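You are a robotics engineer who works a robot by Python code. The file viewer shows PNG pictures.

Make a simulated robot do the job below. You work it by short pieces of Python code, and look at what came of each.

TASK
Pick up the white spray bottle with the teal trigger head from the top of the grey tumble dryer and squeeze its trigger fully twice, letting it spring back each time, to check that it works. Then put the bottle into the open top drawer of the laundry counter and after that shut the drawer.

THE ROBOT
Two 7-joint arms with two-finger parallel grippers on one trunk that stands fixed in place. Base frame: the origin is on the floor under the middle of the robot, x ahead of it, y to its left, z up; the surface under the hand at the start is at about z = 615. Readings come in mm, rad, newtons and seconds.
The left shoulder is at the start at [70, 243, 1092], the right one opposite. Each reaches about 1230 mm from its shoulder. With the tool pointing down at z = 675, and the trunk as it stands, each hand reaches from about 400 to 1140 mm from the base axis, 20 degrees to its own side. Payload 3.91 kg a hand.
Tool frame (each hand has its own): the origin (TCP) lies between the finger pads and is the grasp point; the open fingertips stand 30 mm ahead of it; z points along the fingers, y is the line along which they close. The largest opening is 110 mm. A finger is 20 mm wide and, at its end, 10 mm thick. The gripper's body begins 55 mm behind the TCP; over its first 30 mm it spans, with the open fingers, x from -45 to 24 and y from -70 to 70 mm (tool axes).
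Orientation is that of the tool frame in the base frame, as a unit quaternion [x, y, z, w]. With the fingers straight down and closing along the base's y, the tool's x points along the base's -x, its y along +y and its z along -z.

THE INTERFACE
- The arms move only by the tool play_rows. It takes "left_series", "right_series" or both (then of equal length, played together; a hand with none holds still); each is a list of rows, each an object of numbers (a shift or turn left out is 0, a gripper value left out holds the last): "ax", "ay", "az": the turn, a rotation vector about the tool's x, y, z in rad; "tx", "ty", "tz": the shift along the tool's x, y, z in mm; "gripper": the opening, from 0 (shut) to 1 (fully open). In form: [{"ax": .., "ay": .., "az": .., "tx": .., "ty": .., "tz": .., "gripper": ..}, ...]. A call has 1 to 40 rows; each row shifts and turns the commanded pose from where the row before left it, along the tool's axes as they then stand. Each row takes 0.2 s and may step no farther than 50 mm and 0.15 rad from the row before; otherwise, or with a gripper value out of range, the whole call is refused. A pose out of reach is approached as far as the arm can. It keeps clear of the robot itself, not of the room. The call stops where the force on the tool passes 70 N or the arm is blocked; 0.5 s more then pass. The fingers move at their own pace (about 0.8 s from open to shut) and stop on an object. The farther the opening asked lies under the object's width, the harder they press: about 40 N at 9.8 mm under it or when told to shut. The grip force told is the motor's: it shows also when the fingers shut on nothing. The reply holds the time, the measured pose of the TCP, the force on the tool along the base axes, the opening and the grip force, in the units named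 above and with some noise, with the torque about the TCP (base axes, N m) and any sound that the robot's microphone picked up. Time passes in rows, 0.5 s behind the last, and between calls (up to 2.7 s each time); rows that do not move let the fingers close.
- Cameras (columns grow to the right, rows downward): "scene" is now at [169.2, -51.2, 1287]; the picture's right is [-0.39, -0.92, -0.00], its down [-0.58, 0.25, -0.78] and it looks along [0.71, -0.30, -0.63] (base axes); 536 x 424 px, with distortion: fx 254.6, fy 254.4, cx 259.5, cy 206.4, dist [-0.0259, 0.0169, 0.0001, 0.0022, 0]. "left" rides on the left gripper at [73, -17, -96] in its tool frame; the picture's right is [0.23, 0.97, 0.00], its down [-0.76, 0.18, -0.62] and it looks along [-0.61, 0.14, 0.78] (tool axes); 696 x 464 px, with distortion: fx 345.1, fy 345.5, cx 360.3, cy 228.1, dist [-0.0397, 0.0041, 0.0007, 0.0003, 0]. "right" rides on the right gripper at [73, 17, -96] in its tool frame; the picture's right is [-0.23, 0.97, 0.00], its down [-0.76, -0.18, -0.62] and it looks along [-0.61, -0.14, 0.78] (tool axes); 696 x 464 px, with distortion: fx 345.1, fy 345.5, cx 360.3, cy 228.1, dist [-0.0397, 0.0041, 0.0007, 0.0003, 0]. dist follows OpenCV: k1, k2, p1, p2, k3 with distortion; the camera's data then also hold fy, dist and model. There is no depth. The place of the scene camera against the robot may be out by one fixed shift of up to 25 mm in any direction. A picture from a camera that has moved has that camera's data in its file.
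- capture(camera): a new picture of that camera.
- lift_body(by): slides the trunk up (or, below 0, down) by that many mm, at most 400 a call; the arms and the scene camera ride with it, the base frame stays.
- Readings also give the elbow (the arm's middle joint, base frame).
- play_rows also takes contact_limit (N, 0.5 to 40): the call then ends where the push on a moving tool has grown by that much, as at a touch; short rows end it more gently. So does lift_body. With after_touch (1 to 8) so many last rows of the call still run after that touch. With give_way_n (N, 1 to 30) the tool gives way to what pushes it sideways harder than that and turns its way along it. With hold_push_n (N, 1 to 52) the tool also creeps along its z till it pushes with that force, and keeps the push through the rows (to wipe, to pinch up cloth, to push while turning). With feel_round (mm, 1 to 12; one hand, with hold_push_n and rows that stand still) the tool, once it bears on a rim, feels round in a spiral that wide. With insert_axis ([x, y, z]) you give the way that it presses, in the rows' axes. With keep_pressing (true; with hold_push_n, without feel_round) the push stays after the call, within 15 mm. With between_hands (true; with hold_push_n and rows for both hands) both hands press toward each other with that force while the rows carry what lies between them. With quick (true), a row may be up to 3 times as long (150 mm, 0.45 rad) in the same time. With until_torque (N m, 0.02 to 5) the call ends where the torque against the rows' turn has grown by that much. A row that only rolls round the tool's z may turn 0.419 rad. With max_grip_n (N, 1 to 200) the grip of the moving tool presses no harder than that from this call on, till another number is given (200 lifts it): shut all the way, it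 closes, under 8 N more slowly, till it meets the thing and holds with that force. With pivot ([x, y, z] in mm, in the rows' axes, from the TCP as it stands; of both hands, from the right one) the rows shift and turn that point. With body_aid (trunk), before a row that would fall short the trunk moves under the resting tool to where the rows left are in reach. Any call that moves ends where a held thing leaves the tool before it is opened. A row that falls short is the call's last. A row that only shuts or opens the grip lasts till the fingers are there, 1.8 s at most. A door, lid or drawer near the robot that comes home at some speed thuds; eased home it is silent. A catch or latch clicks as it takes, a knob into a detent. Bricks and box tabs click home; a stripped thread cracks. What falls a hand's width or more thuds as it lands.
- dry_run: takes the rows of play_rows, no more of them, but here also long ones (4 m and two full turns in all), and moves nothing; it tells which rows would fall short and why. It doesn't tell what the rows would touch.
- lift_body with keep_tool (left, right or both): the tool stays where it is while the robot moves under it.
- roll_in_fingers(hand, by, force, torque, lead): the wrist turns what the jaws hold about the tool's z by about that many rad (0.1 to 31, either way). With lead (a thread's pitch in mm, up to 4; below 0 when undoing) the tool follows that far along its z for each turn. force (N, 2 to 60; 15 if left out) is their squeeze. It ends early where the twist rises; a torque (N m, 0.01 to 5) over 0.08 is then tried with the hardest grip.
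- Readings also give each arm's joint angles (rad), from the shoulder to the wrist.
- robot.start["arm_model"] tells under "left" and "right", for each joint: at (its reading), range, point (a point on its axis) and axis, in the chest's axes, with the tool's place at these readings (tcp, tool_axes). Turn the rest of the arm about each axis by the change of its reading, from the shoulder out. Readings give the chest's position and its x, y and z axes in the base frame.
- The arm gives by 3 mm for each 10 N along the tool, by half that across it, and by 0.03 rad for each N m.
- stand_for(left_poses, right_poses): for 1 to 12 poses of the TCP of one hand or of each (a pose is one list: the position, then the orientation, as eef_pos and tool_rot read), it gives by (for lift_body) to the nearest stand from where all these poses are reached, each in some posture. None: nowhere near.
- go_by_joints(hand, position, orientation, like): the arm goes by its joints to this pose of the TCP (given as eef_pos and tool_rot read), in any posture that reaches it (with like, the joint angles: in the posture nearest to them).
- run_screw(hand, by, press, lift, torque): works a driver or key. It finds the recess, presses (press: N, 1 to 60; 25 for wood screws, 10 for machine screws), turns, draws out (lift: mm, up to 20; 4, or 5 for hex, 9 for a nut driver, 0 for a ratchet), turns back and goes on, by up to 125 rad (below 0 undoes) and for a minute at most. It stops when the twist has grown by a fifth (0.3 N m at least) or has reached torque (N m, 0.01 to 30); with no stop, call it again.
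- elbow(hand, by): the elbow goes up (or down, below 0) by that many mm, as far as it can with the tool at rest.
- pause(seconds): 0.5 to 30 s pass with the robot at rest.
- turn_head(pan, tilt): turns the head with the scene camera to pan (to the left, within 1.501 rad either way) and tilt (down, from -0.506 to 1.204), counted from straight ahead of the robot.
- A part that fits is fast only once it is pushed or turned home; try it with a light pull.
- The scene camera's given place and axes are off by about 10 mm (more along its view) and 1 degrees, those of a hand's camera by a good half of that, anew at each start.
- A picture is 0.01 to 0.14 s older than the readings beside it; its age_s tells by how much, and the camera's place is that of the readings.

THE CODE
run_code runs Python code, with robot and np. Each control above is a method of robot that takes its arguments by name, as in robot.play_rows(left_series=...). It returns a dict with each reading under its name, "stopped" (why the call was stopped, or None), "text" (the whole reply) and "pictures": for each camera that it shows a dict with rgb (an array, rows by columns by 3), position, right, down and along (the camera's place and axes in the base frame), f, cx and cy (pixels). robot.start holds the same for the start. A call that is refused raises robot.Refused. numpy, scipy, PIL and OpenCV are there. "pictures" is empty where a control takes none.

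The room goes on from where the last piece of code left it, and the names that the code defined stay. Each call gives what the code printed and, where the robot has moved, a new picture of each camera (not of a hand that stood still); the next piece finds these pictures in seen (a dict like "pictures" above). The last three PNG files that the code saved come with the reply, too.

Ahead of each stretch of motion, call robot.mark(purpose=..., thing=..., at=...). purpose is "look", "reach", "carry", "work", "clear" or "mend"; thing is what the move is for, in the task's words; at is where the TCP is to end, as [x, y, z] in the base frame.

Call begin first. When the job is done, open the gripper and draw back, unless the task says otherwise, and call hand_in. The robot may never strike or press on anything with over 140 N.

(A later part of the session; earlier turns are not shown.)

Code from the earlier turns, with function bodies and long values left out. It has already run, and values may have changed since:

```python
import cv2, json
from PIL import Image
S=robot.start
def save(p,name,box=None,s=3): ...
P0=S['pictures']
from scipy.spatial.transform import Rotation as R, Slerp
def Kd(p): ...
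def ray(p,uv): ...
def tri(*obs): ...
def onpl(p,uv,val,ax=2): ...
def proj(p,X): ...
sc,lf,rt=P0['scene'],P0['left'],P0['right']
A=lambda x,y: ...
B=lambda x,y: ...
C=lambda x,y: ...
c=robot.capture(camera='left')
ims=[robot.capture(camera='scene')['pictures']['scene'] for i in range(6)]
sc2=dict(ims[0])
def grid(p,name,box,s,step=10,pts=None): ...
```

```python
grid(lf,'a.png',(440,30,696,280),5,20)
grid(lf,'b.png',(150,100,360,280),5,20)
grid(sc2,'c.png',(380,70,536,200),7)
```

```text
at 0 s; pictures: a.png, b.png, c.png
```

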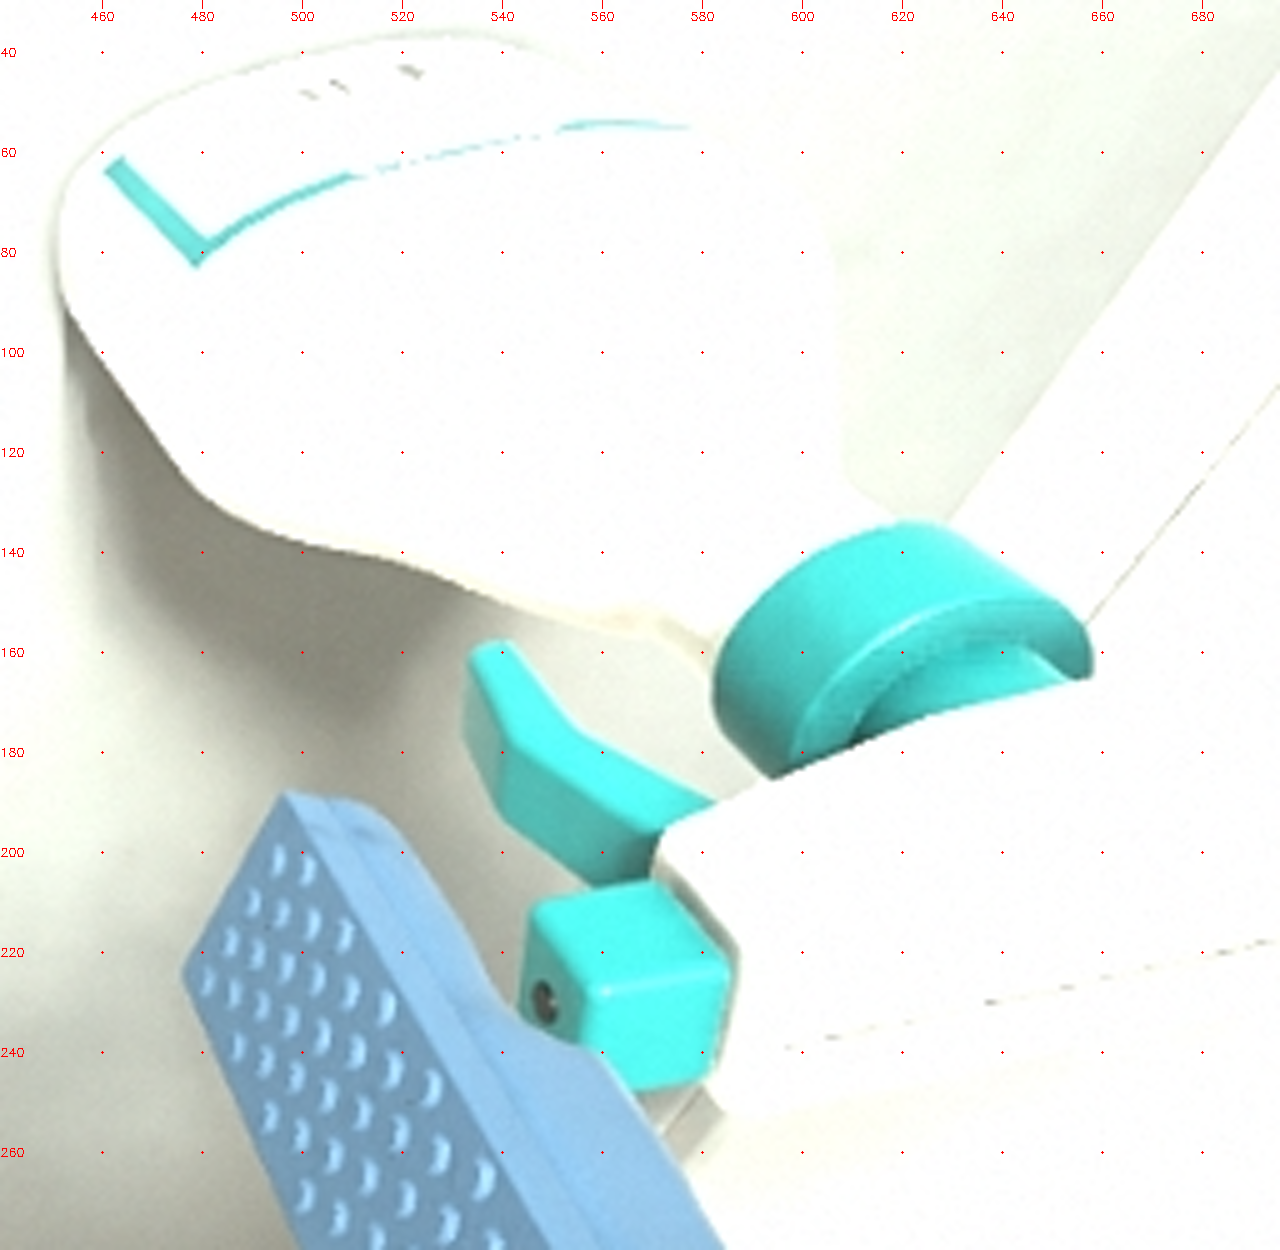

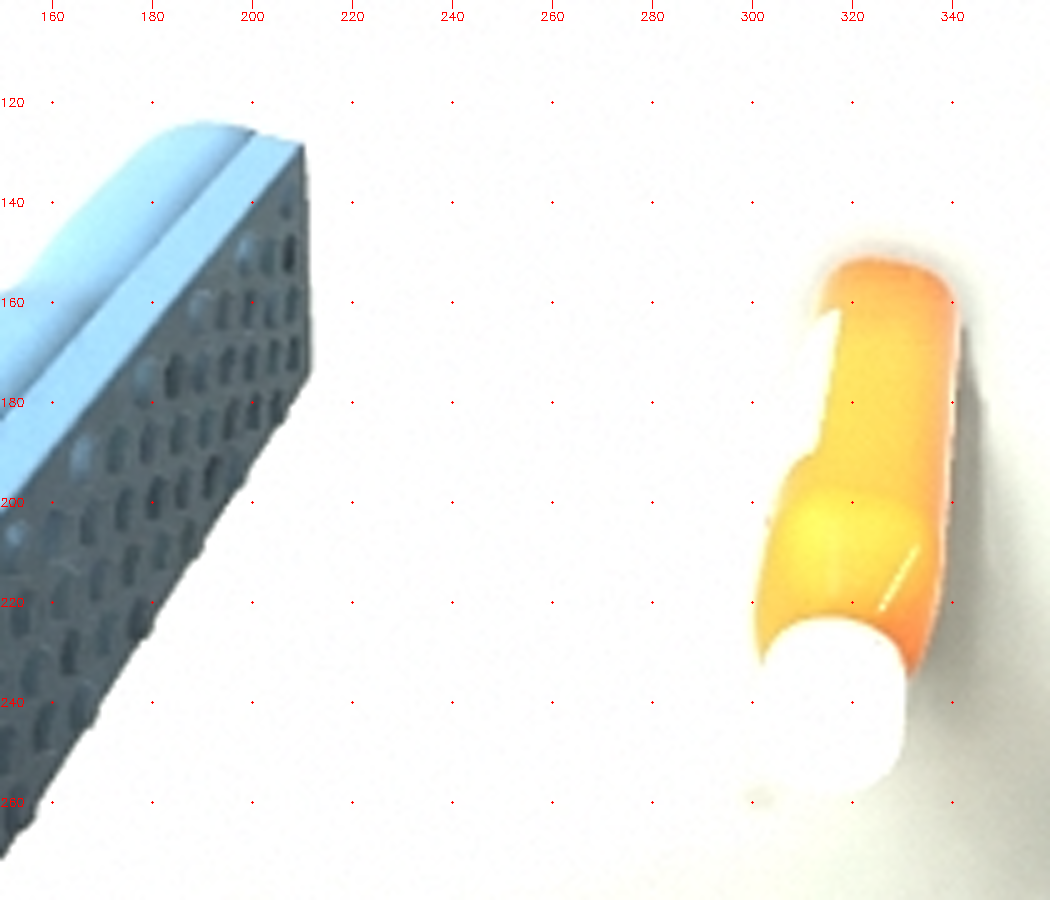

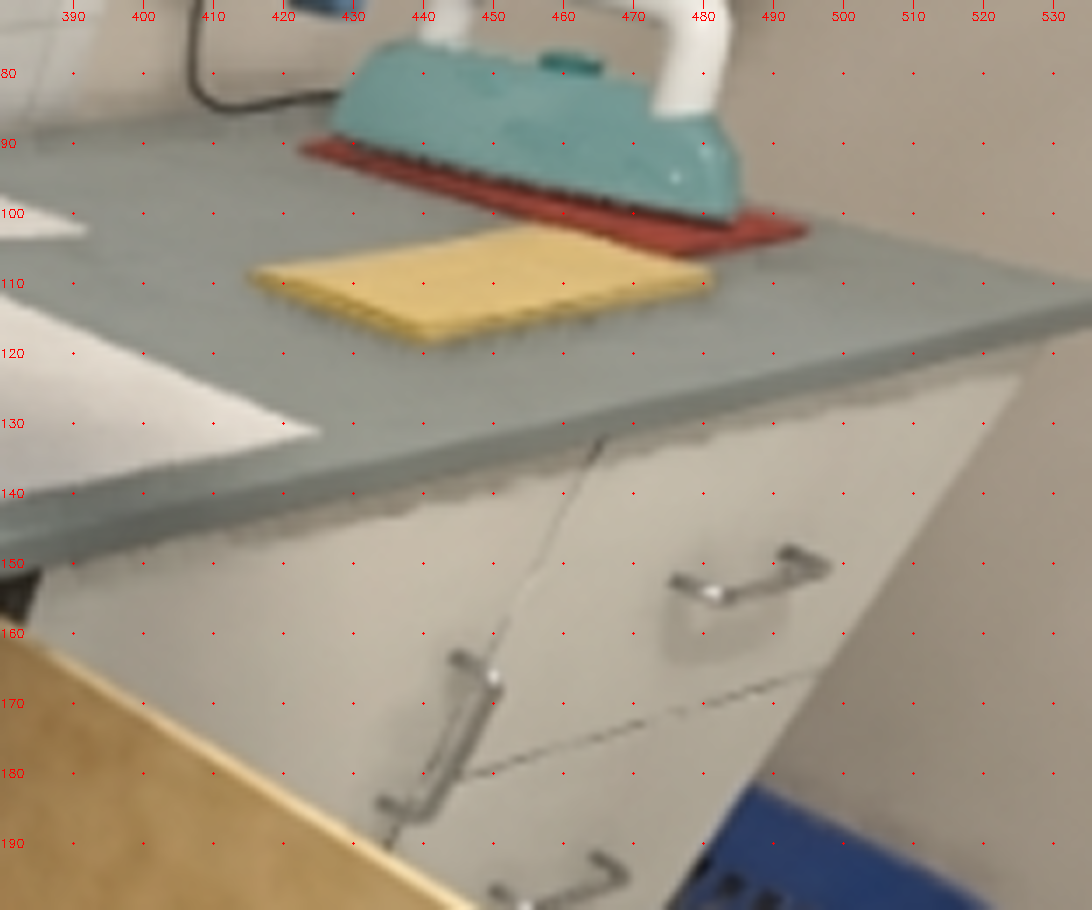

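```python
from scipy.optimize import least_squares
def corr(p,x):
    M=np.array([p['right'],p['down'],p['along']]).T
    U,_,Vt=np.linalg.svd(M);M=U@Vt
    q=dict(p);q['position']=np.array(p['position'])+M@x[:3]
    M2=M@R.from_rotvec(x[3:6]).as_matrix()
    q['right'],q['down'],q['along']=M2.T
    return q
def projf(p,X):
    K,d=Kd(p);X=np.atleast_2d(np.array(X,float))-p['position']
    C=X@np.array([p['right'],p['down'],p['along']]).T
    return cv2.projectPoints(C,np.zeros(3),np.zeros(3),K,d)[0][:,0]
def trif(*obs):
    A=np.zeros((3,3));b=np.zeros(3)
    for p,uv in obs:
        o,v=ray(p,uv);M=np.eye(3)-np.outer(v,v);A+=M;b+=M@o
    return np.linalg.solve(A,b)
def T(st,h,pts): return np.array(st[h+'_eef_pos'])+R.from_quat(st[h+'_tool_rot']).apply(pts)
fing=[[10,-55,30],[-10,-55,30],[10,55,30],[-10,55,30]]
fl=[(210.3,128.3),(212,173.5),(496.5,187.8),(476,224.5)]
fr=[(229.3,182.7),(249,219),(503.3,123),(502.5,168)]
mL={'trigtip':((97.5,120),(537.5,158.5)),'noz_lo':((96.5,97),(546.5,210.5)),'noz_hi':((94,91),(558,228)),'labtr':((118.8,163),(478.7,82.8)),'labbr':((127.3,184),(460.5,63.5)),
 'bar1':((106.3,189),(522,43.7)),'t1':((110.5,168.3),(510,65)),'t2':((97.5,174.2),(552,55)),'ocap':((151.3,114),(316,244))}
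mR={'cc':((278.8,169.8),(640.3,131)),'shirt':((324.3,152.4),(493.3,182.2)),'h1':((444.5,163.3),(131,195.5)),'h2':((434,184.3),(157,169)),'h3':((475.8,152.5),(48.5,218.7)),'h4':((491.5,148.5),(8,228.3)),
 'h5':((450,197),(115.7,160.6)),'h6':((464.5,192),(81.5,169.6)),'yel':((441,116),(121,295)),'yel2':((481.5,108.3),(6.5,315)),'btn':((243.5,212),(680.5,70.7))}
vert=[((349.7,250.5),(330,309.5)),((479.5,203.5),(438.5,262.8)),((277,229),(272.7,303.5)),((525.5,123),(476,197))]
def res(x):
    s,l,r=corr(sc,x[:6]),corr(lf,x[6:12]),corr(rt,x[12:18])
    e=[x[:3]/14,x[3:6]/.015,x[6:9]/4,x[9:12]/.008,x[12:15]/4,x[15:18]/.008]
    e.append((projf(l,T(S,'left',fing))-fl).ravel()/1.5);e.append((projf(r,T(S,'right',fing))-fr).ravel()/1.5)
    e.append((projf(s,T(S,'left',[[5,60,30],[5,-60,30]]))-[(112,85.6),(165.7,80.3)]).ravel()/.6)
    e.append((projf(s,T(S,'right',[[0,60,30],[0,-60,30]]))-[(425.8,70.8),(464.3,66.2)]).ravel()/.6)
    for m,c in((mL,l),(mR,r)):
        for a,b in m.values():
            X=trif((s,a),(c,b));e.append((projf(s,X)[0]-a)/.7);e.append((projf(c,X)[0]-b)/1.5)
    for a,b in vert:
        n=np.cross(ray(s,a)[1],ray(s,b)[1]);e.append([n[2]/np.linalg.norm(n)/.01])
    g=lambda k:trif((s,mR[k][0]),(r,mR[k][1]))
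    e.append([(g('cc')[2]+1.5-g('shirt')[2])/2])
    return np.concatenate(e)
o=least_squares(res,np.zeros(18),x_scale=[10]*3+[.01]*3+[10]*3+[.01]*3+[10]*3+[.01]*3,loss='soft_l1')
print(o.x.round(3),o.cost);print(o.fun.round(1))
CAL={'scene':o.x[:6],'left':o.x[6:12],'right':o.x[12:]}
s,l,r=corr(sc2,CAL['scene']),corr(lf,CAL['left']),corr(rt,CAL['right'])
for m,c in((mL,l),(mR,r)):
    for k,(a,b) in m.items(): print(k,tri((s,a),(c,b)))
```

```text
[-6.8260e+00  1.6789e+01  6.2710e+00  5.0000e-03 -1.1000e-02 -3.0000e-03
  1.7150e+00 -2.0120e+00  8.4540e+00 -1.0000e-03  4.0000e-03  3.0000e-03
 -1.8350e+00  3.6370e+00  4.4030e+00  2.0000e-03 -4.0000e-03  3.0000e-03] 9.938975106035247
[-0.5  1.2  0.4  0.4 -0.7 -0.2  0.4 -0.5  2.1 -0.2  0.5  0.4 -0.5  0.9
  1.1  0.2 -0.5  0.3  0.2 -0.7  0.2  1.3 -0.2 -0.9 -0.7  0.2 -0.  -0.5
  0.4  0.4 -0.2 -0.3 -0.1  0.8 -0.4 -0.2 -0.8 -0.3  0.   0.2  0.3  0.1
  0.5  0.2  0.8  0.4  0.   0.   0.1  0.   0.1  0.   0.1  0.1  0.   0.
  0.1  0.  -0.3 -0.  -0.3 -0.1  0.6  0.1  0.7  0.2  0.1  0.   0.1  0.
 -0.2 -0.  -0.2 -0.1 -0.2  0.  -0.2 -0.  -0.3 -0.3 -0.3 -0.4  0.1  0.1
  0.1  0.1  0.1  0.   0.1  0.  -0.3 -0.1 -0.2 -0.1 -0.  -0.  -0.  -0.
  0.  -0.   0.   0.   0.   0.   0.   0.   0.   0.   0.   0.  -0.2 -0.1
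 -0.2 -0.1  0.1 -0.   0.1  0.   0.1  0.1  0.1  0.1  0.3  0.1  0.4 -0.5
 -2.4]
trigtip (array([ 884.1,   91.8, 1050. ]), [0.7, 0.7])
noz_lo (array([ 890.5,   76.8, 1100.7]), [0.1, 0.1])
noz_hi (array([ 891.3,   77.3, 1113.9]), [0.1, 0.1])
labtr (array([873.2,  81.1, 934.4]), [0.1, 0.1])
labbr (array([873.2,  81.1, 866.1]), [0.5, 0.5])
bar1 (array([840.1, 127.7, 882.4]), [1.0, 1.0])
t1 (array([853.6, 101.4, 933.1]), [0.1, 0.1])
t2 (array([837.9, 132.5, 931.5]), [0.3, 0.3])
ocap (array([1025.7,  -31. , 1003.4]), [0.3, 0.3])
cc (array([ 763.7, -348.9,  873.7]), [0.9, 0.9])
shirt (array([ 795. , -531.3,  880. ]), [0.3, 0.3])
h1 (array([  775.5, -1178.1,   709.5]), [0.2, 0.2])
h2 (array([  777.5, -1181.3,   595.7]), [0.8, 0.8])
h3 (array([  776.9, -1374.8,   722.8]), [0.1, 0.1])
h4 (array([  777.6, -1487.2,   721.2]), [0.0, 0.0])
h5 (array([  778.3, -1379.6,   462.6]), [0.0, 0.0])
h6 (array([  777.3, -1487.8,   465.8]), [0.1, 0.1])
yel (array([  865.3, -1153.1,   894.3]), [0.6, 0.6])
yel2 (array([  869.9, -1417.6,   891. ]), [0.2, 0.2])
btn (array([ 747.4, -225.4,  758.4]), [0.4, 0.4])
at 0 s; pictures: none, as the robot has not moved
```

```python
print('label tl',onpl(s,(84.2,176.3),933.5),'label bl',onpl(s,(95,197.7),866))
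print('dryer corners',[onpl(s,B(*p),850) for p in [(47,603),(637,463),(526,304),(157,358)]])
print('dryer back-left by left cam',tri((s,(62,143.3)),(l,(482,329.5))))
# body fit
sil=[(s,(119.3,160.3)),(s,(128.3,183.5)),(s,(77.7,175.5)),(s,(89.5,197.5)),(l,(452.5,90.5)),(l,(476,124))]
base=[(s,(93,201)),(s,(101,201.3)),(s,(112,198)),(s,(122,193)),(s,(127.5,188.5)),(l,(451,72)),(l,(460,57)),(l,(480,46)),(l,(500,40)),(l,(528,36)),(l,(545,39))]
surf=[[873.2,81.1],[853.6,101.4],[837.9,132.5],[840.1,127.7],onpl(s,(84.2,176.3),933.5)[:2],onpl(s,(95,197.7),866)[:2]]
t=np.linspace(0,2*np.pi,1441)
def outline(x):
    cx,cy,yaw,a,b,n=x
    u=a*np.sign(np.cos(t))*abs(np.cos(t))**(2/n);v=b*np.sign(np.sin(t))*abs(np.sin(t))**(2/n)
    return np.c_[cx+u*np.cos(yaw)-v*np.sin(yaw),cy+u*np.sin(yaw)+v*np.cos(yaw)]
def rad(x,p):
    cx,cy,yaw,a,b,n=x;d=np.array(p[:2])-[cx,cy];u=d@[np.cos(yaw),np.sin(yaw)];v=d@[-np.sin(yaw),np.cos(yaw)]
    k=(abs(u/a)**n+abs(v/b)**n)**(1/n);return np.linalg.norm(d)*(1-1/k)
def rb(x):
    O=outline(x);e=[]
    for c,uv in sil:
        o_,v=ray(c,uv);nn=np.array([-v[1],v[0]]);nn/=np.linalg.norm(nn)
        if (x[:2]-o_[:2])@nn>0: nn=-nn
        e.append(((O-o_[:2])@nn).max())
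    e+=[rad(x,p)/1.5 for p in surf]
    e+=[rad(x,onpl(c,uv,855))/3 for c,uv in base]
    e.append((x[5]-2.8)/.5)
    return e
ob=least_squares(rb,[868,128,-1.08,50,30,2.6]);print(ob.x.round(3),np.round(ob.fun,1))
cb=ob.x[:2];yaw=ob.x[2];u=np.array([np.cos(yaw),np.sin(yaw),0]);n=np.array([-np.sin(yaw),np.cos(yaw),0])
def onmid(c,uv,off=0):
    o_,v=ray(c,uv);X=o_+v*((np.r_[cb,0]-o_)@n+off)/(v@n);return np.round([(X-np.r_[cb,0])@u,X[2]],1)
for k,uv,off in [('trig tip',(97.5,120),-6),('trig knee',(96.5,110.5),-6),('trig top',(90.5,101.5),-6),('noz',(96.5,97),-7),('beak',(59,118),-13),('beak rear',(56,116),-13),('rear top',(54,100),-13),('collar tl',(67,114.5),0),('collar tr',(82.5,112),0),('collar bl',(70.5,122.5),0),('collar br',(85.5,120.5),0),('neck l',(76.5,131),0),('neck r',(88.5,128.5),0),('sh r',(116,153),0),('sh l',(73.7,167),0),('top',(84,89.5),0)]:
    print(k,onmid(s,uv,off))
for k in ['trigtip','noz_lo']:
    X=tri((s,mL[k][0]),(l,mL[k][1]))[0]-np.r_[cb,0];print(k,X@u,X@n)
print('buttons',[onpl(r,p,615) for p in [(307,10),(333,3),(362,0)]])
print('floor edges r',[onpl(r,p,615) for p in [(297,0),(349,178),(534,0),(529,115)]])
print('floor edges s',[onpl(s,p,615) for p in [(339,181),(394,226),(298,191)]])
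for z in (810,825,840): print(z,'rim r',[onpl(r,p,z) for p in [(264,0),(326,185),(606,0),(587,130)]],'s',[onpl(s,p,z) for p in [(377,158),(454,206.5),(283.5,177),(344.5,247)]])
print('front top',[onpl(s,p,853) for p in [(345,245),(349.7,250.5),(479.5,203.5),(473.5,200)]])
```

```text
label tl [836.  161.8 933.5] label bl [836.2 162.2 866. ]
dryer corners [array([746.5, 319.3, 850. ]), array([ 747.9, -263.9,  850. ]), array([1305.4, -266.5,  850. ]), array([1314.9,  323. ,  850. ])]
dryer back-left by left cam (array([1313.7,  323.5,  847.8]), [1.9, 1.9])
[872.372 130.448  -1.144  52.589  31.714   2.486] [-0.1  0.  -0.3  0.1  0.1  0.1 -0.1 -1.2 -0.4 -0.7 -0.7 -0.7  0.2  1.6
  2.   1.5  0.3  0.4  0.2 -0.2 -0.   0.3  0.8 -0.6]
trig tip [  39.2 1050.7]
trig knee [  45.1 1072.1]
trig top [  40.2 1094.1]
noz [  56.  1101.1]
beak [ -34.7 1076.9]
beak rear [ -38.1 1082.2]
rear top [ -27.8 1113.4]
collar tl [ -15.3 1076.7]
collar tr [  16.6 1074.4]
collar bl [ -15.8 1058.4]
collar br [  15.2 1054.6]
neck l [ -12.1 1036.8]
neck r [  14.2 1035.1]
sh r [ 53.  954.6]
sh l [-52.3 956.1]
top [  38.4 1119.8]
trigtip 40.03747023191545 -5.3139120003509985
noz_lo 56.34132352865114 -5.693869469708476
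buttons [array([ 567. , -750.7,  615. ]), array([ 567.6, -706.2,  615. ]), array([ 574.5, -659.2,  615. ])]
floor edges r [array([ 549.6, -762. ,  615. ]), array([ 891.7, -763. ,  615. ]), array([ 636.7, -384.9,  615. ]), array([ 834.8, -383.5,  615. ])]
floor edges s [array([ 950.5, -763.4,  615. ]), array([ 616.8, -768. ,  615. ]), array([ 953.7, -547.6,  615. ])]
810 rim r [array([ 532.7, -765.7,  810. ]), array([ 787.1, -767.9,  810. ]), array([ 620.9, -379.9,  810. ]), array([ 784.2, -378.1,  810. ])] s [array([ 793. , -776.3,  810. ]), array([ 478.7, -773. ,  810. ]), array([ 809.5, -392.1,  810. ]), array([ 472.5, -386.7,  810. ])]
825 rim r [array([ 532.4, -761.9,  825. ]), array([ 778.6, -764. ,  825. ]), array([ 617.8, -388.5,  825. ]), array([ 775.8, -386.8,  825. ])] s [array([ 772.6, -752.4,  825. ]), array([ 468.5, -749.2,  825. ]), array([ 788.5, -380.7,  825. ]), array([ 462.5, -375.5,  825. ])]
840 rim r [array([ 532.1, -758.2,  840. ]), array([ 770.2, -760.2,  840. ]), array([ 614.6, -397.2,  840. ]), array([ 767.4, -395.5,  840. ])] s [array([ 752.1, -728.5,  840. ]), array([ 458.3, -725.4,  840. ]), array([ 767.5, -369.3,  840. ]), array([ 452.5, -364.3,  840. ])]
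front top [array([ 448.3, -359.2,  853. ]), array([ 431.3, -358.7,  853. ]), array([ 432.5, -778.2,  853. ]), array([ 448.8, -778.7,  853. ])]
at 0 s; pictures: none, as the robot has not moved
```

```python
def Rzx(z,x):
    z=np.array(z,float);z/=np.linalg.norm(z);x=np.array(x,float);x-=z*(x@z);x/=np.linalg.norm(x)
    return R.from_matrix(np.c_[x,np.cross(z,x),z])
def hd(yaw,pitch=0):
    y,p=np.radians([yaw,pitch]);return np.array([np.cos(y)*np.cos(p),np.sin(y)*np.cos(p),-np.sin(p)])
def pose(st,h): return np.array(st[h+'_eef_pos'],float),R.from_quat(st[h+'_tool_rot'])
def torows(p0,R0,ps,Rs,gs=None):
    rows=[]
    for i,(p,Q) in enumerate(zip(ps,Rs)):
        d=R0.inv().apply(np.array(p)-p0);a=(R0.inv()*Q).as_rotvec()
        row=dict(tx=float(d[0]),ty=float(d[1]),tz=float(d[2]),ax=float(a[0]),ay=float(a[1]),az=float(a[2]))
        if gs is not None: row['gripper']=float(gs[i])
        rows.append(row);p0,R0=np.array(p),Q
    return rows
from scipy.interpolate import PchipInterpolator, CubicSpline
from scipy.spatial.transform import RotationSpline
def ease(N,k=3):
    w=np.array([min(1,(i+1)/(k+1),(N-i)/(k+1)) for i in range(N)]);return np.clip(np.cumsum(w)/w.sum(),0,1)
def path(wps,N,k=3,ts=None):
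    ps=np.array([w[0] for w in wps],float);Rs=R.concatenate([w[1] for w in wps])
    if ts is None:
        d=[max(np.linalg.norm(ps[i+1]-ps[i])/50,(Rs[i].inv()*Rs[i+1]).magnitude()/.15,1e-6) for i in range(len(wps)-1)]
        ts=np.r_[0,np.cumsum(d)]/sum(d);ts[-1]=1
    e=ease(N,k)
    if len(wps)==2: return ps[0]+e[:,None]*(ps[1]-ps[0]),Slerp(ts,Rs)(e)
    return PchipInterpolator(ts,ps)(e),RotationSpline(ts,Rs)(e)
def mk(wps,N,k=3,g=None,ts=None):
    ps,Rs=path(wps,N,k,ts)
    gs=None if g is None else np.linspace(g[0],g[1],N+1)[1:]
    rows=torows(np.array(wps[0][0],float),wps[0][1],ps,Rs,gs)
    print('max step',round(max(np.linalg.norm([r_['tx'],r_['ty'],r_['tz']]) for r_ in rows),1),round(max(np.linalg.norm([r_['ax'],r_['ay'],r_['az']]) for r_ in rows),3))
    return rows
AM=S['arm_model']
def fk(h,q,st=S):
    m=AM[h];Rm=np.eye(3);tt=np.zeros(3);pts=[];axs=[]
    for i in range(7):
        p=np.array(m['point'][i]);a=np.array(m['axis'][i]);a/=np.linalg.norm(a)
        pts.append(Rm@p+tt);axs.append(Rm@a)
        Q=R.from_rotvec(a*(q[i]-m['at'][i])).as_matrix()
        tt=Rm@(p-Q@p)+tt;Rm=Rm@Q
    Cx=np.array(st['chest axes']).T;c0=np.array(st['chest position'])
    return Cx@(Rm@m['tcp']+tt)+c0,R.from_matrix(Cx@Rm@np.array(m['tool_axes']).T),np.array(pts)@Cx.T+c0,np.array(axs)@Cx.T
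def track(h,q,ps,Rs,st=S):
    q=np.array(q,float);out=[];rg=np.array(AM[h]['range'])
    for p,Q in zip(ps,Rs):
        for it in range(8):
            x,Rr,pts,axs=fk(h,q,st)
            e=np.r_[(p-x)/300,(Q*Rr.inv()).as_rotvec()]
            J=np.r_[np.cross(axs,x-pts).T/300,axs.T]
            q=np.clip(q+J.T@np.linalg.solve(J@J.T+1e-3*np.eye(6),e),rg[:,0],rg[:,1])
        out.append((q.copy(),pts[3],np.linalg.norm(e)))
    return out
np.set_printoptions(suppress=True,precision=2,linewidth=160)
print(fk('right',S['right_joint angles'])[0])
yn=np.degrees(yaw)+90
Rg=Rzx(hd(yn),[0,0,1]);G=np.r_[cb,932]-8*hd(yn)
pr=pose(S,'right');pl=pose(S,'left')
pre=G-170*hd(yn)
rv=(Rg*pr[1].inv()).as_rotvec();print(yn,rv,np.linalg.norm(rv))
for name,rv_ in (('short',rv),('long',rv*(1-2*np.pi/np.linalg.norm(rv)))):
    w=[pr,([620,-300,1120],R.from_rotvec(rv_*.55)*pr[1]),(pre,Rg)]
    rows=mk(w,32);print(name,robot.dry_run(right_series=rows)['text'])
    for a in track('right',S['right_joint angles'],*path(w,32))[3::4]: print(*a)
Rl=Rzx(hd(-90),[0,0,1]);rv=(Rl*pl[1].inv()).as_rotvec();print(rv)
w=[pl,([780,100,1220],R.from_rotvec(rv*.4)*pl[1]),([780,220,1120],Rl)]
print(robot.dry_run(left_series=mk(w,32))['text'])
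for a in track('left',S['left_joint angles'],*path(w,32))[3::4]: print(*a)
```

```text
[ 580.93 -658.32 1191.67]
24.441349880154704 [ 1.99  0.43 -1.99] 2.8411062865428804
max step 35.4 0.098
short right hand would fall short: row 29, 30, 31, 32 (row 29: joint 1, 2 at its end (1 is at the shoulder); short by 18.0 mm and 0.052 rad; another posture of the arm reaches the last pose; with body_aid the robot looks for a place from which the rows are in reach)
[-0.04  1.93  0.25  1.76  2.14 -1.67  0.46] [ 113.22 -744.91 1290.38] 7.043608155049811e-16
[-0.07  1.92  0.28  1.85  2.38 -1.5   0.81] [ 120.05 -747.76 1281.36] 1.3802689717993184e-15
[-0.12  1.89  0.3   1.97  2.54 -1.19  1.12] [ 126.07 -752.55 1266.22] 8.671974340903794e-16
[-0.21  1.9   0.32  2.13  2.65 -0.77  1.36] [ 142.56 -750.54 1266.03] 1.6981883704692805e-15
[-0.44  1.98  0.45  2.29  2.8  -0.22  1.49] [ 198.17 -733.04 1283.35] 1.3181136854208046e-15
[-0.94  2.11  0.82  2.37  2.86  0.39  1.63] [ 327.22 -693.35 1247.9 ] 2.7355147670754395e-15
[-1.15  2.49  0.87  2.32  2.8   1.03  2.01] [ 486.59 -550.54 1251.3 ] 0.0416485029741191
[-1.15  2.57  0.89  2.23  2.86  1.37  2.2 ] [ 508.31 -512.71 1261.39] 0.5037530562952617
max step 35.4 0.119
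long right hand would fall short: row 27, 28, 29, 30, 31, 32 (row 27: joint 1, 2 at its end (1 is at the shoulder); short by 32.0 mm and 0.105 rad; another posture of the arm reaches the last pose; with body_aid the robot looks for a place from which the rows are in reach)
[-0.01  1.98  0.24  1.89  1.82 -1.65  0.17] [ 109.14 -734.13 1316.5 ] 5.139207487781575e-16
[-0.08  2.1   0.3   2.12  1.59 -1.54  0.11] [ 128.41 -702.33 1372.68] 9.570693652841622e-16
[-0.19  2.27  0.37  2.31  1.31 -1.44  0.12] [ 172.68 -648.36 1436.07] 1.0252698579001365e-15
[-0.33  2.47  0.44  2.44  1.   -1.42  0.17] [ 243.91 -565.85 1490.59] 1.7116737838247793e-15
[-0.57  2.57  0.59  2.5   0.66 -1.59  0.06] [ 346.42 -519.74 1466.77] 0.018083219479494005
[-0.92  2.57  0.78  2.46  0.23 -1.71 -0.35] [ 458.11 -515.   1354.47] 0.05116252568542478
[-1.15  2.57  0.9   2.33 -0.13 -1.54 -0.79] [ 508.31 -512.49 1261.75] 0.21463532070098315
[-1.15  2.57  0.89  2.23 -0.26 -1.37 -0.94] [ 508.31 -512.78 1261.27] 0.49984818385149704
[-1.21  1.21  1.21]
max step 19.3 0.072
every row is in reach
[ 1.69  0.33 -1.21  1.3  -1.41  1.94 -1.99] [ 587.22  387.57 1165.47] 4.1734279091022305e-16
[ 1.64  0.45 -1.1   1.4  -1.21  1.92 -1.74] [ 570.02  446.1  1141.97] 7.905312774629833e-16
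[ 1.57  0.54 -1.01  1.47 -1.03  1.84 -1.53] [ 549.08  495.56 1112.65] 1.126301134332168e-15
[ 1.49  0.62 -0.95  1.5  -0.91  1.71 -1.39] [ 527.12  533.8  1078.61] 5.403892645914774e-16
[ 1.4   0.71 -0.89  1.54 -0.8   1.55 -1.26] [ 497.87  571.48 1040.03] 1.4830483480952149e-15
[ 1.27  0.79 -0.83  1.61 -0.71  1.36 -1.17] [460.26 607.28 998.99] 7.991566681731078e-16
[ 1.13  0.87 -0.78  1.68 -0.62  1.14 -1.1 ] [415.34 638.47 957.93] 1.4504083598823971e-15
[ 1.03  0.91 -0.75  1.74 -0.56  1.   -1.08] [385.02 654.07 932.63] 2.351276583009913e-15
at 0 s; pictures: scene
```

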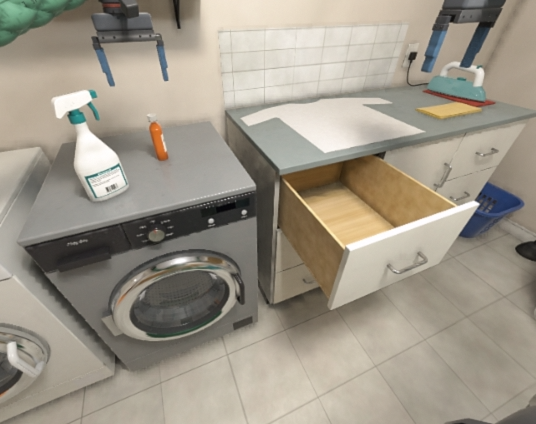

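```python
# chest pose consistent with the measured TCPs
Cx=(pose(S,'right')[1]*R.from_matrix(np.array(AM['right']['tool_axes']).T).inv()).as_matrix()
ST={'chest axes':Cx.T,'chest position':np.array(S['right_eef_pos'])-Cx@AM['right']['tcp']}
print(ST,fk('left',S['left_joint angles'],ST)[0])
def ik(h,p,Q,q0,st=None,wt=.02,elb=None):
    st=st or ST;rg=np.array(AM[h]['range'])
    def f(q):
        x,Rr,pts,_=fk(h,q,st);e=np.r_[(p-x)/100,(Q*Rr.inv()).as_rotvec()*3,wt*(q-q0)]
        if elb is not None:e=np.r_[e,(pts[3][2]-elb)/1000]
        return e
    o_=least_squares(f,np.clip(q0,rg[:,0]+.01,rg[:,1]-.01),bounds=(rg[:,0],rg[:,1]));return o_.x,np.linalg.norm(o_.fun[:6])
q0=np.array(S['right_joint angles'])
pre=G-150*hd(yn)+[0,0,25]
Rsq=Rzx(hd(80),[0,0,1]);Psq=np.array([800,60,990.])
Rpl=Rzx([0,0,-1],hd(80));Ppl=np.array([640,-630,660.])
for elb in (900,1000,1100):
  for seed in ([1,.9,-.8,2,2.5,1,0],[1,.9,-.8,2,-.6,-1,2.5],[1,.9,-.8,2,-.6,-1,-2],[1,.9,-.8,2,2.5,-1,2],[1,.9,-.8,2,-2.5,1,2]):
    q,e=ik('right',pre,Rg,np.array(seed,float),elb=elb)
    if e<.02:
        print('elb',elb,q,fk('right',q,ST)[2][3])
        qq=q
        for nm,w in (('G',[(pre,Rg),(G,Rg)]),('sq',[(G,Rg),(Psq,Rsq)]),('over',[(Psq,Rsq),(Ppl+[0,0,320],Rpl)]),('pl',[(Ppl+[0,0,320],Rpl),(Ppl,Rpl)])):
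            a=track('right',qq,*path(w,15),ST);qq=a[-1][0];print('     ',nm,qq,a[-1][1],round(max(b[2] for b in a),3))
```

```text
{'chest axes': array([[ 1.  , -0.  , -0.02],
       [ 0.  ,  1.  ,  0.01],
       [ 0.02, -0.01,  1.  ]]), 'chest position': array([  20.39,   -9.99, 1090.15])} [ 882.46  -25.69 1155.36]
elb 900 [ 1.15  0.57 -1.42  2.18  2.86  1.14  1.42] [ 515.68 -508.97  898.39]
      G [ 1.19  0.42 -1.41  1.82  2.86  0.94  1.46] [ 554.74 -431.74  901.38] 0.01
      sq [ 1.33  0.68 -1.43  1.8   2.85 -0.29  1.67] [ 512.48 -558.08  983.43] 0.037
      over [ 2.56  1.42 -2.5   1.86  1.7  -1.59  2.12] [ 162.47 -779.49 1156.71] 0.0
      pl [ 2.01  1.3  -2.57  1.77  1.57 -0.98  2.16] [ 245.49 -762.85 1127.99] 0.0
elb 900 [ 0.17 -0.4  -0.29  2.18  0.06 -0.92  2.77] [196.96 -24.97 609.31]
      G [ 0.37 -0.4  -0.25  1.82  0.06 -0.73  2.82] [291.26 -26.59 641.71] 0.001
      sq [ 0.61  0.06 -0.28  1.8   1.42 -1.17  2.44] [ 415.23 -269.23  663.47] 0.0
      over [ 0.58  1.27 -0.21  1.86  1.41 -2.01  2.12] [ 202.58 -761.2   965.07] 0.005
      pl [ 0.17  1.17 -0.29  1.77  1.16 -1.55  2.04] [ 152.51 -740.73  875.58] 0.0
elb 900 [ 1.16  0.57 -1.41  2.19 -0.27 -1.14 -1.73] [ 515.82 -509.18  898.97]
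      G [ 1.19  0.42 -1.41  1.82 -0.28 -0.94 -1.68] [ 554.32 -431.68  900.26] 0.0
      sq [ 1.38  0.68 -1.5   1.8  -0.11  0.28 -1.63] [ 515.83 -559.8  1004.21] 0.0
      over [ 2.62  1.41 -2.57  1.86 -1.43  1.57 -1.02] [ 162.15 -778.47 1164.66] 0.005
      pl [ 2.01  1.29 -2.57  1.77 -1.57  0.98 -0.98] [ 245.66 -762.8  1128.05] 0.0
elb 900 [ 1.16  0.57 -1.42  2.18  2.86  1.14  1.42] [ 516.13 -509.19  899.71]
      G [ 1.19  0.42 -1.41  1.82  2.86  0.94  1.47] [ 555.12 -431.92  902.52] 0.01
      sq [ 1.33  0.68 -1.43  1.8   2.85 -0.29  1.67] [ 512.47 -558.07  983.42] 0.036
      over [ 2.56  1.42 -2.5   1.86  1.7  -1.59  2.12] [ 162.47 -779.49 1156.69] 0.0
      pl [ 2.01  1.3  -2.57  1.77  1.57 -0.98  2.16] [ 245.49 -762.85 1127.99] 0.0
elb 1000 [ 0.17 -0.4  -0.29  2.18  0.06 -0.92  2.77] [197.33 -24.97 609.4 ]
      G [ 0.37 -0.4  -0.25  1.82  0.06 -0.73  2.82] [291.26 -26.59 641.71] 0.001
      sq [ 0.61  0.06 -0.28  1.8   1.42 -1.17  2.44] [ 415.23 -269.23  663.47] 0.0
      over [ 0.58  1.27 -0.21  1.86  1.41 -2.01  2.12] [ 202.58 -761.2   965.07] 0.005
      pl [ 0.17  1.17 -0.29  1.77  1.16 -1.55  2.04] [ 152.51 -740.73  875.58] 0.0
elb 1000 [ 1.39  0.58 -1.67  2.19 -0.26 -1.2  -1.5 ] [ 545.07 -512.34  998.23]
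      G [ 1.39  0.42 -1.65  1.82 -0.27 -0.99 -1.45] [ 579.79 -435.64  991.67] 0.0
      sq [ 1.28  0.67 -1.36  1.8  -0.46  0.3  -1.33] [ 508.99 -555.12  962.7 ] 0.0
      over [ 2.25  1.46 -2.14  1.86 -1.48  1.65 -1.01] [ 165.03 -781.92 1128.37] 0.0
      pl [ 1.86  1.34 -2.37  1.77 -1.62  1.04 -0.98] [ 230.97 -768.53 1102.89] 0.0
elb 1100 [ 0.17 -0.4  -0.29  2.18  0.06 -0.92  2.77] [197.71 -24.98 609.49]
      G [ 0.37 -0.4  -0.25  1.82  0.06 -0.73  2.82] [291.26 -26.59 641.71] 0.001
      sq [ 0.61  0.06 -0.28  1.8   1.42 -1.17  2.44] [ 415.23 -269.23  663.47] 0.0
      over [ 0.58  1.27 -0.21  1.86  1.41 -2.01  2.12] [ 202.58 -761.2   965.07] 0.005
      pl [ 0.17  1.17 -0.29  1.77  1.16 -1.55  2.04] [ 152.51 -740.73  875.58] 0.0
elb 1100 [ 1.62  0.54 -1.91  2.19 -0.25 -1.25 -1.28] [ 563.7  -493.94 1097.57]
      G [ 1.59  0.39 -1.89  1.82 -0.25 -1.04 -1.22] [ 595.06 -419.01 1082.3 ] 0.0
      sq [ 1.13  0.63 -1.17  1.8  -0.84  0.38 -1.02] [ 497.94 -540.37  904.41] 0.0
      over [ 1.69  1.47 -1.53  1.86 -1.52  1.71 -1.01] [ 168.83 -782.64 1098.51] 0.0
      pl [ 1.36  1.4  -1.78  1.77 -1.7   1.16 -1.  ] [ 205.47 -774.06 1052.16] 0.0
at 0 s; pictures: none, as the robot has not moved
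```

```python
qA,_=ik('right',pre,Rg,np.array([1.39,0.58,-1.67,2.19,-0.26,-1.2,-1.5]),elb=1040)
for f_ in np.linspace(0,1,11):
    x,Rr,pts,_=fk('right',q0+(qA-q0)*f_,ST);print(round(f_,1),x,pts[3],pts[5],Rr.apply([0,0,1]))
robot.mark(purpose='look',thing='white spray bottle',at=[float(v) for v in S['right_eef_pos']])
st=robot.turn_head(pan=0.35,tilt=0.45);print(st['text'])
def cap(cam,k=4):
    ims=[robot.capture(camera=cam)['pictures'][cam] for i in range(k)]
    p=dict(ims[-1]);p['rgb']=np.mean([i['rgb'] for i in ims],0).round().astype(np.uint8);return p
sB=cap('scene');print({a:b for a,b in sB.items() if a!='rgb'})
save(sB,'a.png',None,2.5)
```

```text
0.0 [ 592.38 -664.26 1183.47] [ 109.74 -755.43 1277.51] [ 592.45 -664.45 1373.5 ] [-0.  0. -1.]
0.1 [ 593.03 -710.46 1094.01] [  96.89 -777.39 1204.18] [ 584.54 -697.24 1283.4 ] [ 0.04 -0.07 -1.  ]
0.2 [ 610.23 -719.58 1005.16] [ 104.84 -787.86 1129.94] [ 592.33 -693.3  1192.52] [ 0.09 -0.14 -0.99]
0.3 [ 644.69 -692.27  927.86] [ 132.92 -786.65 1060.98] [ 612.82 -653.7  1111.19] [ 0.17 -0.2  -0.96]
0.4 [ 692.13 -631.61  871.31] [ 178.67 -773.94 1002.99] [ 639.2  -583.   1047.23] [ 0.28 -0.26 -0.93]
0.5 [ 744.15 -542.36  841.15] [ 238.15 -750.32  960.63] [ 662.62 -488.75 1004.22] [ 0.43 -0.28 -0.86]
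0.6 [ 789.77 -430.67  838.36] [ 306.28 -716.68  937.17] [ 674.57 -380.61  980.97] [ 0.61 -0.26 -0.75]
0.7 [ 817.65 -304.16  858.77] [ 377.41 -674.17  934.22] [ 669.16 -269.26  972.11] [ 0.78 -0.18 -0.6 ]
0.8 [ 818.6  -172.06  893.5 ] [ 445.83 -624.14  951.67] [ 644.75 -165.23  969.95] [ 0.91 -0.04 -0.4 ]
0.9 [788.17 -45.15 930.45] [ 506.23 -568.02  987.84] [604.5  -77.72 966.74] [ 0.97  0.17 -0.19]
1.0 [728.53  65.07 957.  ] [ 554.15 -507.26 1039.72] [555.56 -13.63 957.06] [ 0.91  0.41 -0.  ]
time_s: 1.5
left_eef_pos: [881.1, -24.9, 1155.1]
left_tool_rot: [0.0, 1.0, 0.0, -0.001]
left_ft_force: [-0.1, -0.3, 0.3]
left_wrist_torque: [-0.01, 0.03, -0.01]
left_finger_gap: 109.9
left_grasp_force: 0.0
left_joint angles: [1.714, 0.283, -1.279, 1.274, -1.538, 1.92, -2.124]
left_elbow: [593.0, 358.8, 1177.1]
right_eef_pos: [592.3, -664.3, 1183.9]
right_tool_rot: [0.0, 1.0, 0.001, -0.001]
right_ft_force: [-0.1, 0.0, -0.5]
right_wrist_torque: [0.0, -0.04, 0.02]
right_finger_gap: 110.1
right_grasp_force: 0.0
right_joint angles: [0.047, 1.913, 0.209, 1.766, 1.958, -1.738, 0.257]
right_elbow: [94.0, -748.2, 1280.8]
trunk travel left (down, up): [-537.0, 403.0]
chest position: [9.6, -4.5, 1091.1]
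chest axes: [[1.0, 0.0, -0.0087], [0.0, 1.0, 0.0042], [0.0087, -0.0042, 1.0]]
head pan, tilt: [0.351, 0.449]
{'position': array([ 181.7,   38.4, 1315. ]), 'right': array([ 0.34, -0.94, -0.01]), 'down': array([-0.42, -0.15, -0.9 ]), 'along': array([ 0.84,  0.31, -0.44]), 'f': 254.6, 'cx': 259.5, 'cy': 206.4, 'fy': 254.4, 'dist': array([-0.03,  0.02,  0.  ,  0.  ,  0.  ]), 'model': 'radial', 'age_s': 0.122}
at 2 s; pictures: scene, a.png
```

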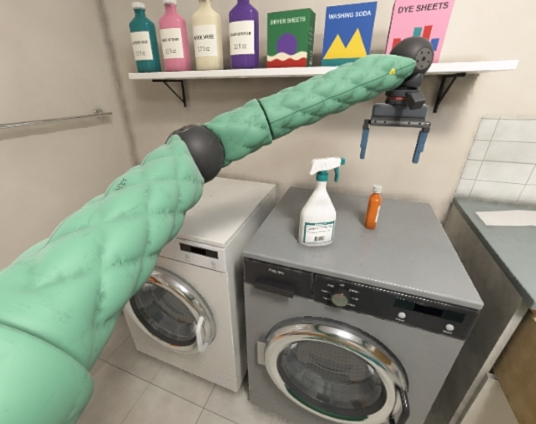

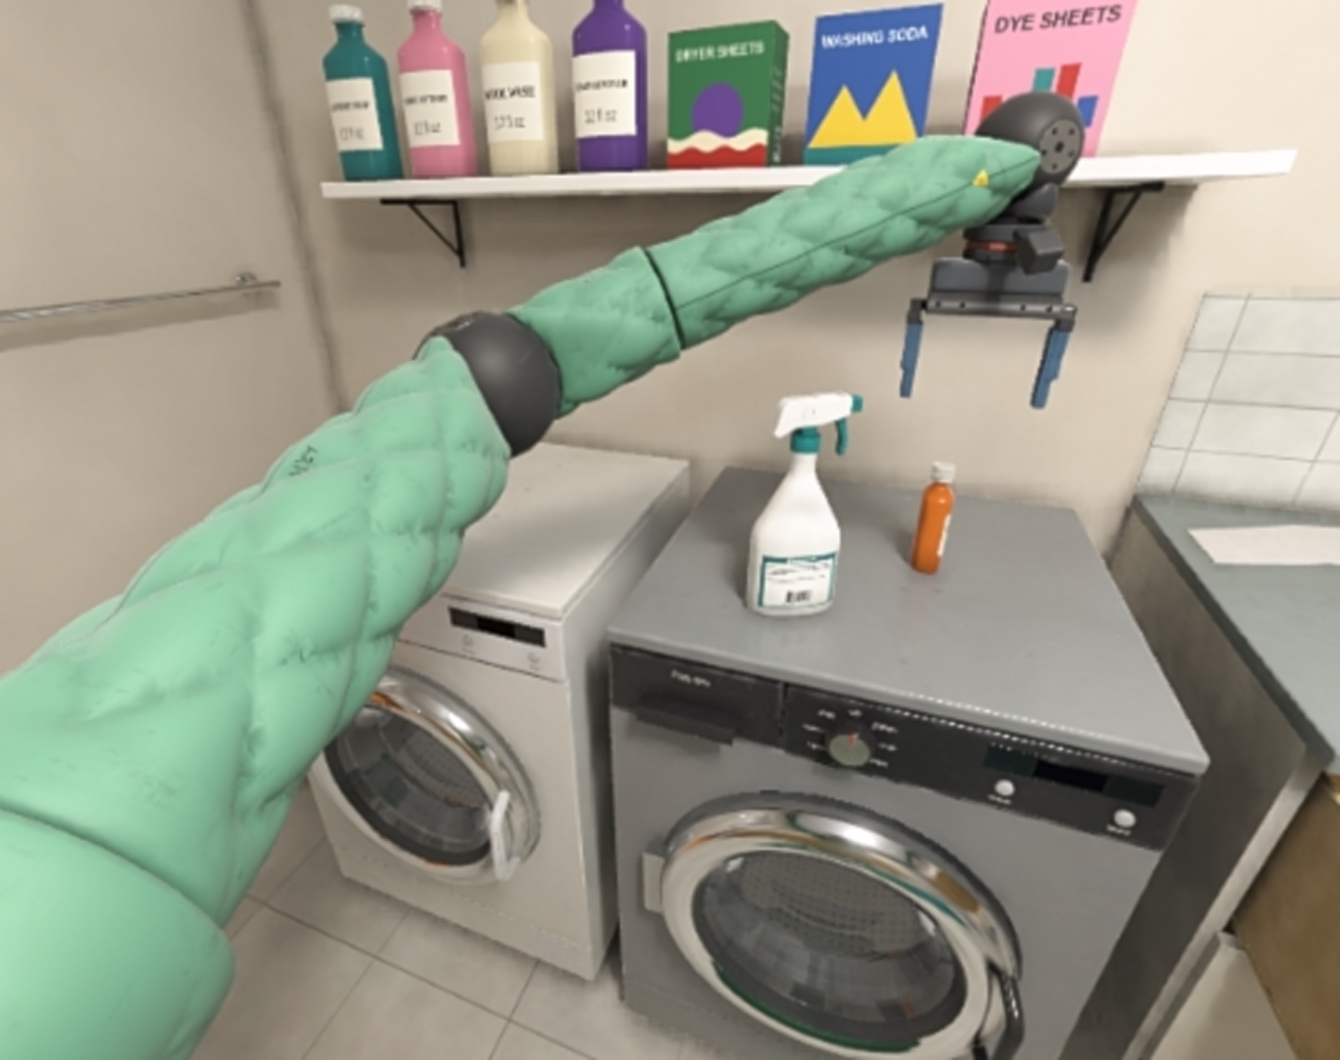

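```python
for P,pit,yw in (([690,0,1050],15,24),([680,-60,1080],20,20),([660,-150,1100],30,20),([640,-250,1120],45,20)):
  for elb in (1050,1150,1250):
    Q=Rzx(hd(yw,pit),[0,0,1])
    q,e=ik('right',np.array(P,float),Q,np.array([1.39,0.58,-1.67,2.19,-0.26,-1.2,-1.5]),elb=elb)
    F=[fk('right',q0+(q-q0)*f_,ST) for f_ in np.linspace(0,1,21)]
    X=np.array([f_[0] for f_ in F]);d=(X[-1]-X[0]);d/=np.linalg.norm(d)
    print(P,elb,q,round(e,3),'minz',X[:,2].min().round(),'dev',np.linalg.norm(np.cross(X-X[0],d),axis=1).max().round(),'elb',min(f_[2][3][2] for f_ in F).round())
# rows-only variants
rv=(Rg*pr[1].inv()).as_rotvec()
import itertools
for mid,fr_,lg in itertools.product(([700,-450,1000],[650,-560,1000],[760,-400,1020],[720,-300,1000]),(.15,.35,.6),(0,1)):
    rv_=rv*(1-2*np.pi/np.linalg.norm(rv)) if lg else rv
    w=[pr,(mid,R.from_rotvec(rv_*fr_)*pr[1]),(pre,Rg)]
    a=track('right',q0,*path(w,34),ST);print(mid,fr_,lg,a[-1][0],a[-1][1],round(max(b[2] for b in a),3))
```

```text
[690, 0, 1050] 1050 [ 1.48  0.71 -1.45  2.34  0.3  -1.25 -1.77] 0.0 minz 927.0 dev 238.0 elb 963.0
[690, 0, 1050] 1150 [ 1.73  0.71 -1.71  2.34  0.3  -1.19 -1.56] 0.0 minz 936.0 dev 232.0 elb 993.0
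[690, 0, 1050] 1250 [ 1.98  0.66 -1.97  2.34  0.28 -1.13 -1.34] 0.0 minz 941.0 dev 231.0 elb 1009.0
[680, -60, 1080] 1050 [ 1.46  0.8  -1.31  2.39  0.49 -1.33 -1.87] 0.0 minz 963.0 dev 205.0 elb 978.0
[680, -60, 1080] 1150 [ 1.74  0.82 -1.61  2.39  0.5  -1.23 -1.68] 0.0 minz 971.0 dev 200.0 elb 1013.0
[680, -60, 1080] 1250 [ 2.02  0.79 -1.9   2.39  0.48 -1.13 -1.48] 0.0 minz 974.0 dev 200.0 elb 1030.0
[660, -150, 1100] 1050 [ 1.42  0.97 -1.12  2.42  0.83 -1.33 -2.06] 0.0 minz 1011.0 dev 154.0 elb 1006.0
[660, -150, 1100] 1150 [ 1.77  1.02 -1.52  2.42  0.84 -1.17 -1.91] 0.0 minz 1016.0 dev 152.0 elb 1046.0
[660, -150, 1100] 1250 [ 2.14  0.99 -1.92  2.42  0.83 -1.02 -1.75] 0.0 minz 1015.0 dev 157.0 elb 1063.0
[640, -250, 1120] 1050 [ 1.35  1.12 -0.9   2.36  1.24 -1.45 -2.31] 0.0 minz 1059.0 dev 106.0 elb 1029.0
[640, -250, 1120] 1150 [ 1.83  1.2  -1.44  2.36  1.3  -1.24 -2.24] 0.0 minz 1059.0 dev 107.0 elb 1075.0
[640, -250, 1120] 1250 [ 2.35  1.16 -2.03  2.36  1.34 -1.03 -2.19] 0.001 minz 1049.0 dev 119.0 elb 1088.0
[700, -450, 1000] 0.15 0 [-1.15  2.57  0.96  2.21  2.86  1.33  2.14] [ 520.33 -517.68 1256.47] 0.491
[700, -450, 1000] 0.15 1 [-1.15  2.57  0.94  2.21 -0.21 -1.33 -0.98] [ 520.34 -517.88 1256.11] 0.475
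[700, -450, 1000] 0.35 0 [-1.15  2.57  0.96  2.21  2.86  1.33  2.14] [ 520.33 -517.68 1256.47] 0.491
[700, -450, 1000] 0.35 1 [-1.15  2.57  0.94  2.21 -0.21 -1.33 -0.98] [ 520.34 -517.88 1256.11] 0.473
[700, -450, 1000] 0.6 0 [-1.15  2.57  0.96  2.21  2.86  1.33  2.14] [ 520.33 -517.69 1256.46] 0.491
[700, -450, 1000] 0.6 1 [-1.15  2.57  0.94  2.21 -0.21 -1.33 -0.98] [ 520.34 -517.88 1256.11] 0.473
[650, -560, 1000] 0.15 0 [-1.15  2.57  0.96  2.21  2.86  1.33  2.14] [ 520.33 -517.68 1256.47] 0.491
[650, -560, 1000] 0.15 1 [-1.15  2.57  0.94  2.21 -0.21 -1.33 -0.98] [ 520.34 -517.88 1256.11] 0.473
[650, -560, 1000] 0.35 0 [-1.15  2.57  0.96  2.21  2.86  1.33  2.14] [ 520.33 -517.69 1256.46] 0.491
[650, -560, 1000] 0.35 1 [-1.15  2.57  0.94  2.21 -0.21 -1.33 -0.98] [ 520.34 -517.88 1256.11] 0.473
[650, -560, 1000] 0.6 0 [ 0.23 -0.24 -0.38  2.19  0.   -0.91  3.  ] [ 229.52 -104.84  588.3 ] 0.008
[650, -560, 1000] 0.6 1 [-1.15  2.57  0.94  2.21 -0.21 -1.33 -0.98] [ 520.34 -517.88 1256.1 ] 0.473
[760, -400, 1020] 0.15 0 [-1.15  2.57  0.96  2.21  2.86  1.33  2.14] [ 520.33 -517.68 1256.47] 0.491
[760, -400, 1020] 0.15 1 [-1.15  2.57  0.94  2.21 -0.21 -1.33 -0.98] [ 520.34 -517.88 1256.11] 0.53
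[760, -400, 1020] 0.35 0 [-1.15  2.57  0.96  2.21  2.86  1.33  2.14] [ 520.33 -517.68 1256.47] 0.491
[760, -400, 1020] 0.35 1 [-1.15  2.57  0.94  2.21 -0.21 -1.33 -0.98] [ 520.34 -517.88 1256.11] 0.473
[760, -400, 1020] 0.6 0 [-1.15  2.57  0.96  2.21  2.86  1.33  2.14] [ 520.33 -517.69 1256.46] 0.491
[760, -400, 1020] 0.6 1 [-1.15  2.57  0.94  2.21 -0.21 -1.33 -0.98] [ 520.34 -517.88 1256.11] 0.473
[720, -300, 1000] 0.15 0 [-1.15  2.57  0.96  2.21  2.86  1.33  2.14] [ 520.33 -517.68 1256.48] 0.491
[720, -300, 1000] 0.15 1 [-1.15  2.57  0.94  2.21 -0.21 -1.33 -0.98] [ 520.34 -517.88 1256.11] 0.715
[720, -300, 1000] 0.35 0 [-1.15  2.57  0.96  2.21  2.86  1.33  2.14] [ 520.33 -517.68 1256.47] 0.491
[720, -300, 1000] 0.35 1 [-1.15  2.57  0.94  2.21 -0.21 -1.33 -0.98] [ 520.34 -517.88 1256.11] 0.518
[720, -300, 1000] 0.6 0 [-1.15  2.57  0.96  2.21  2.86  1.33  2.14] [ 520.33 -517.68 1256.47] 0.491
[720, -300, 1000] 0.6 1 [-1.15  2.57  0.94  2.21 -0.21 -1.33 -0.98] [ 520.34 -517.88 1256.11] 0.473
at 2 s; pictures: none, as the robot has not moved
```

```python
P1=np.array([645,-210,1100.]);Q1=Rzx(hd(20,38),[0,0,1])
q1,e=ik('right',P1,Q1,np.array([1.6,1.08,-1.28,2.4,1.05,-1.25,-2.1]),elb=1130);print(q1,e)
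robot.mark(purpose='reach',thing='white spray bottle',at=[float(v) for v in G])
st=robot.go_by_joints(hand='right',position=P1.tolist(),orientation=Q1.as_quat().tolist(),like=q1.tolist());print(st['text'])
```

```text
[ 1.72  1.14 -1.4   2.41  1.08 -1.2  -2.11] 3.322931548915922e-05
time_s: 9.1
left_eef_pos: [881.1, -24.8, 1155.1]
left_tool_rot: [0.0, 1.0, 0.0, -0.001]
left_ft_force: [-0.1, 0.1, -1.0]
left_wrist_torque: [-0.01, 0.04, 0.03]
left_finger_gap: 109.9
left_grasp_force: 0.1
left_joint angles: [1.716, 0.281, -1.281, 1.276, -1.536, 1.92, -2.121]
left_elbow: [594.6, 359.5, 1180.0]
right_eef_pos: [645.3, -210.3, 1100.0]
right_tool_rot: [0.885, 0.155, 0.431, -0.077]
right_ft_force: [-1.2, 1.3, -0.8]
right_wrist_torque: [0.02, 0.01, 0.01]
right_finger_gap: 110.1
right_grasp_force: 0.1
right_joint angles: [1.681, 1.145, -1.36, 2.409, 1.079, -1.21, -2.124]
right_elbow: [324.6, -719.6, 1130.2]
trunk travel left (down, up): [-537.0, 403.0]
chest position: [9.6, -3.0, 1092.1]
chest axes: [[1.0, 0.0, -0.0097], [0.0, 1.0, 0.0027], [0.0097, -0.0027, 0.9999]]
head pan, tilt: [0.351, 0.449]
at 9 s; pictures: scene, right
```

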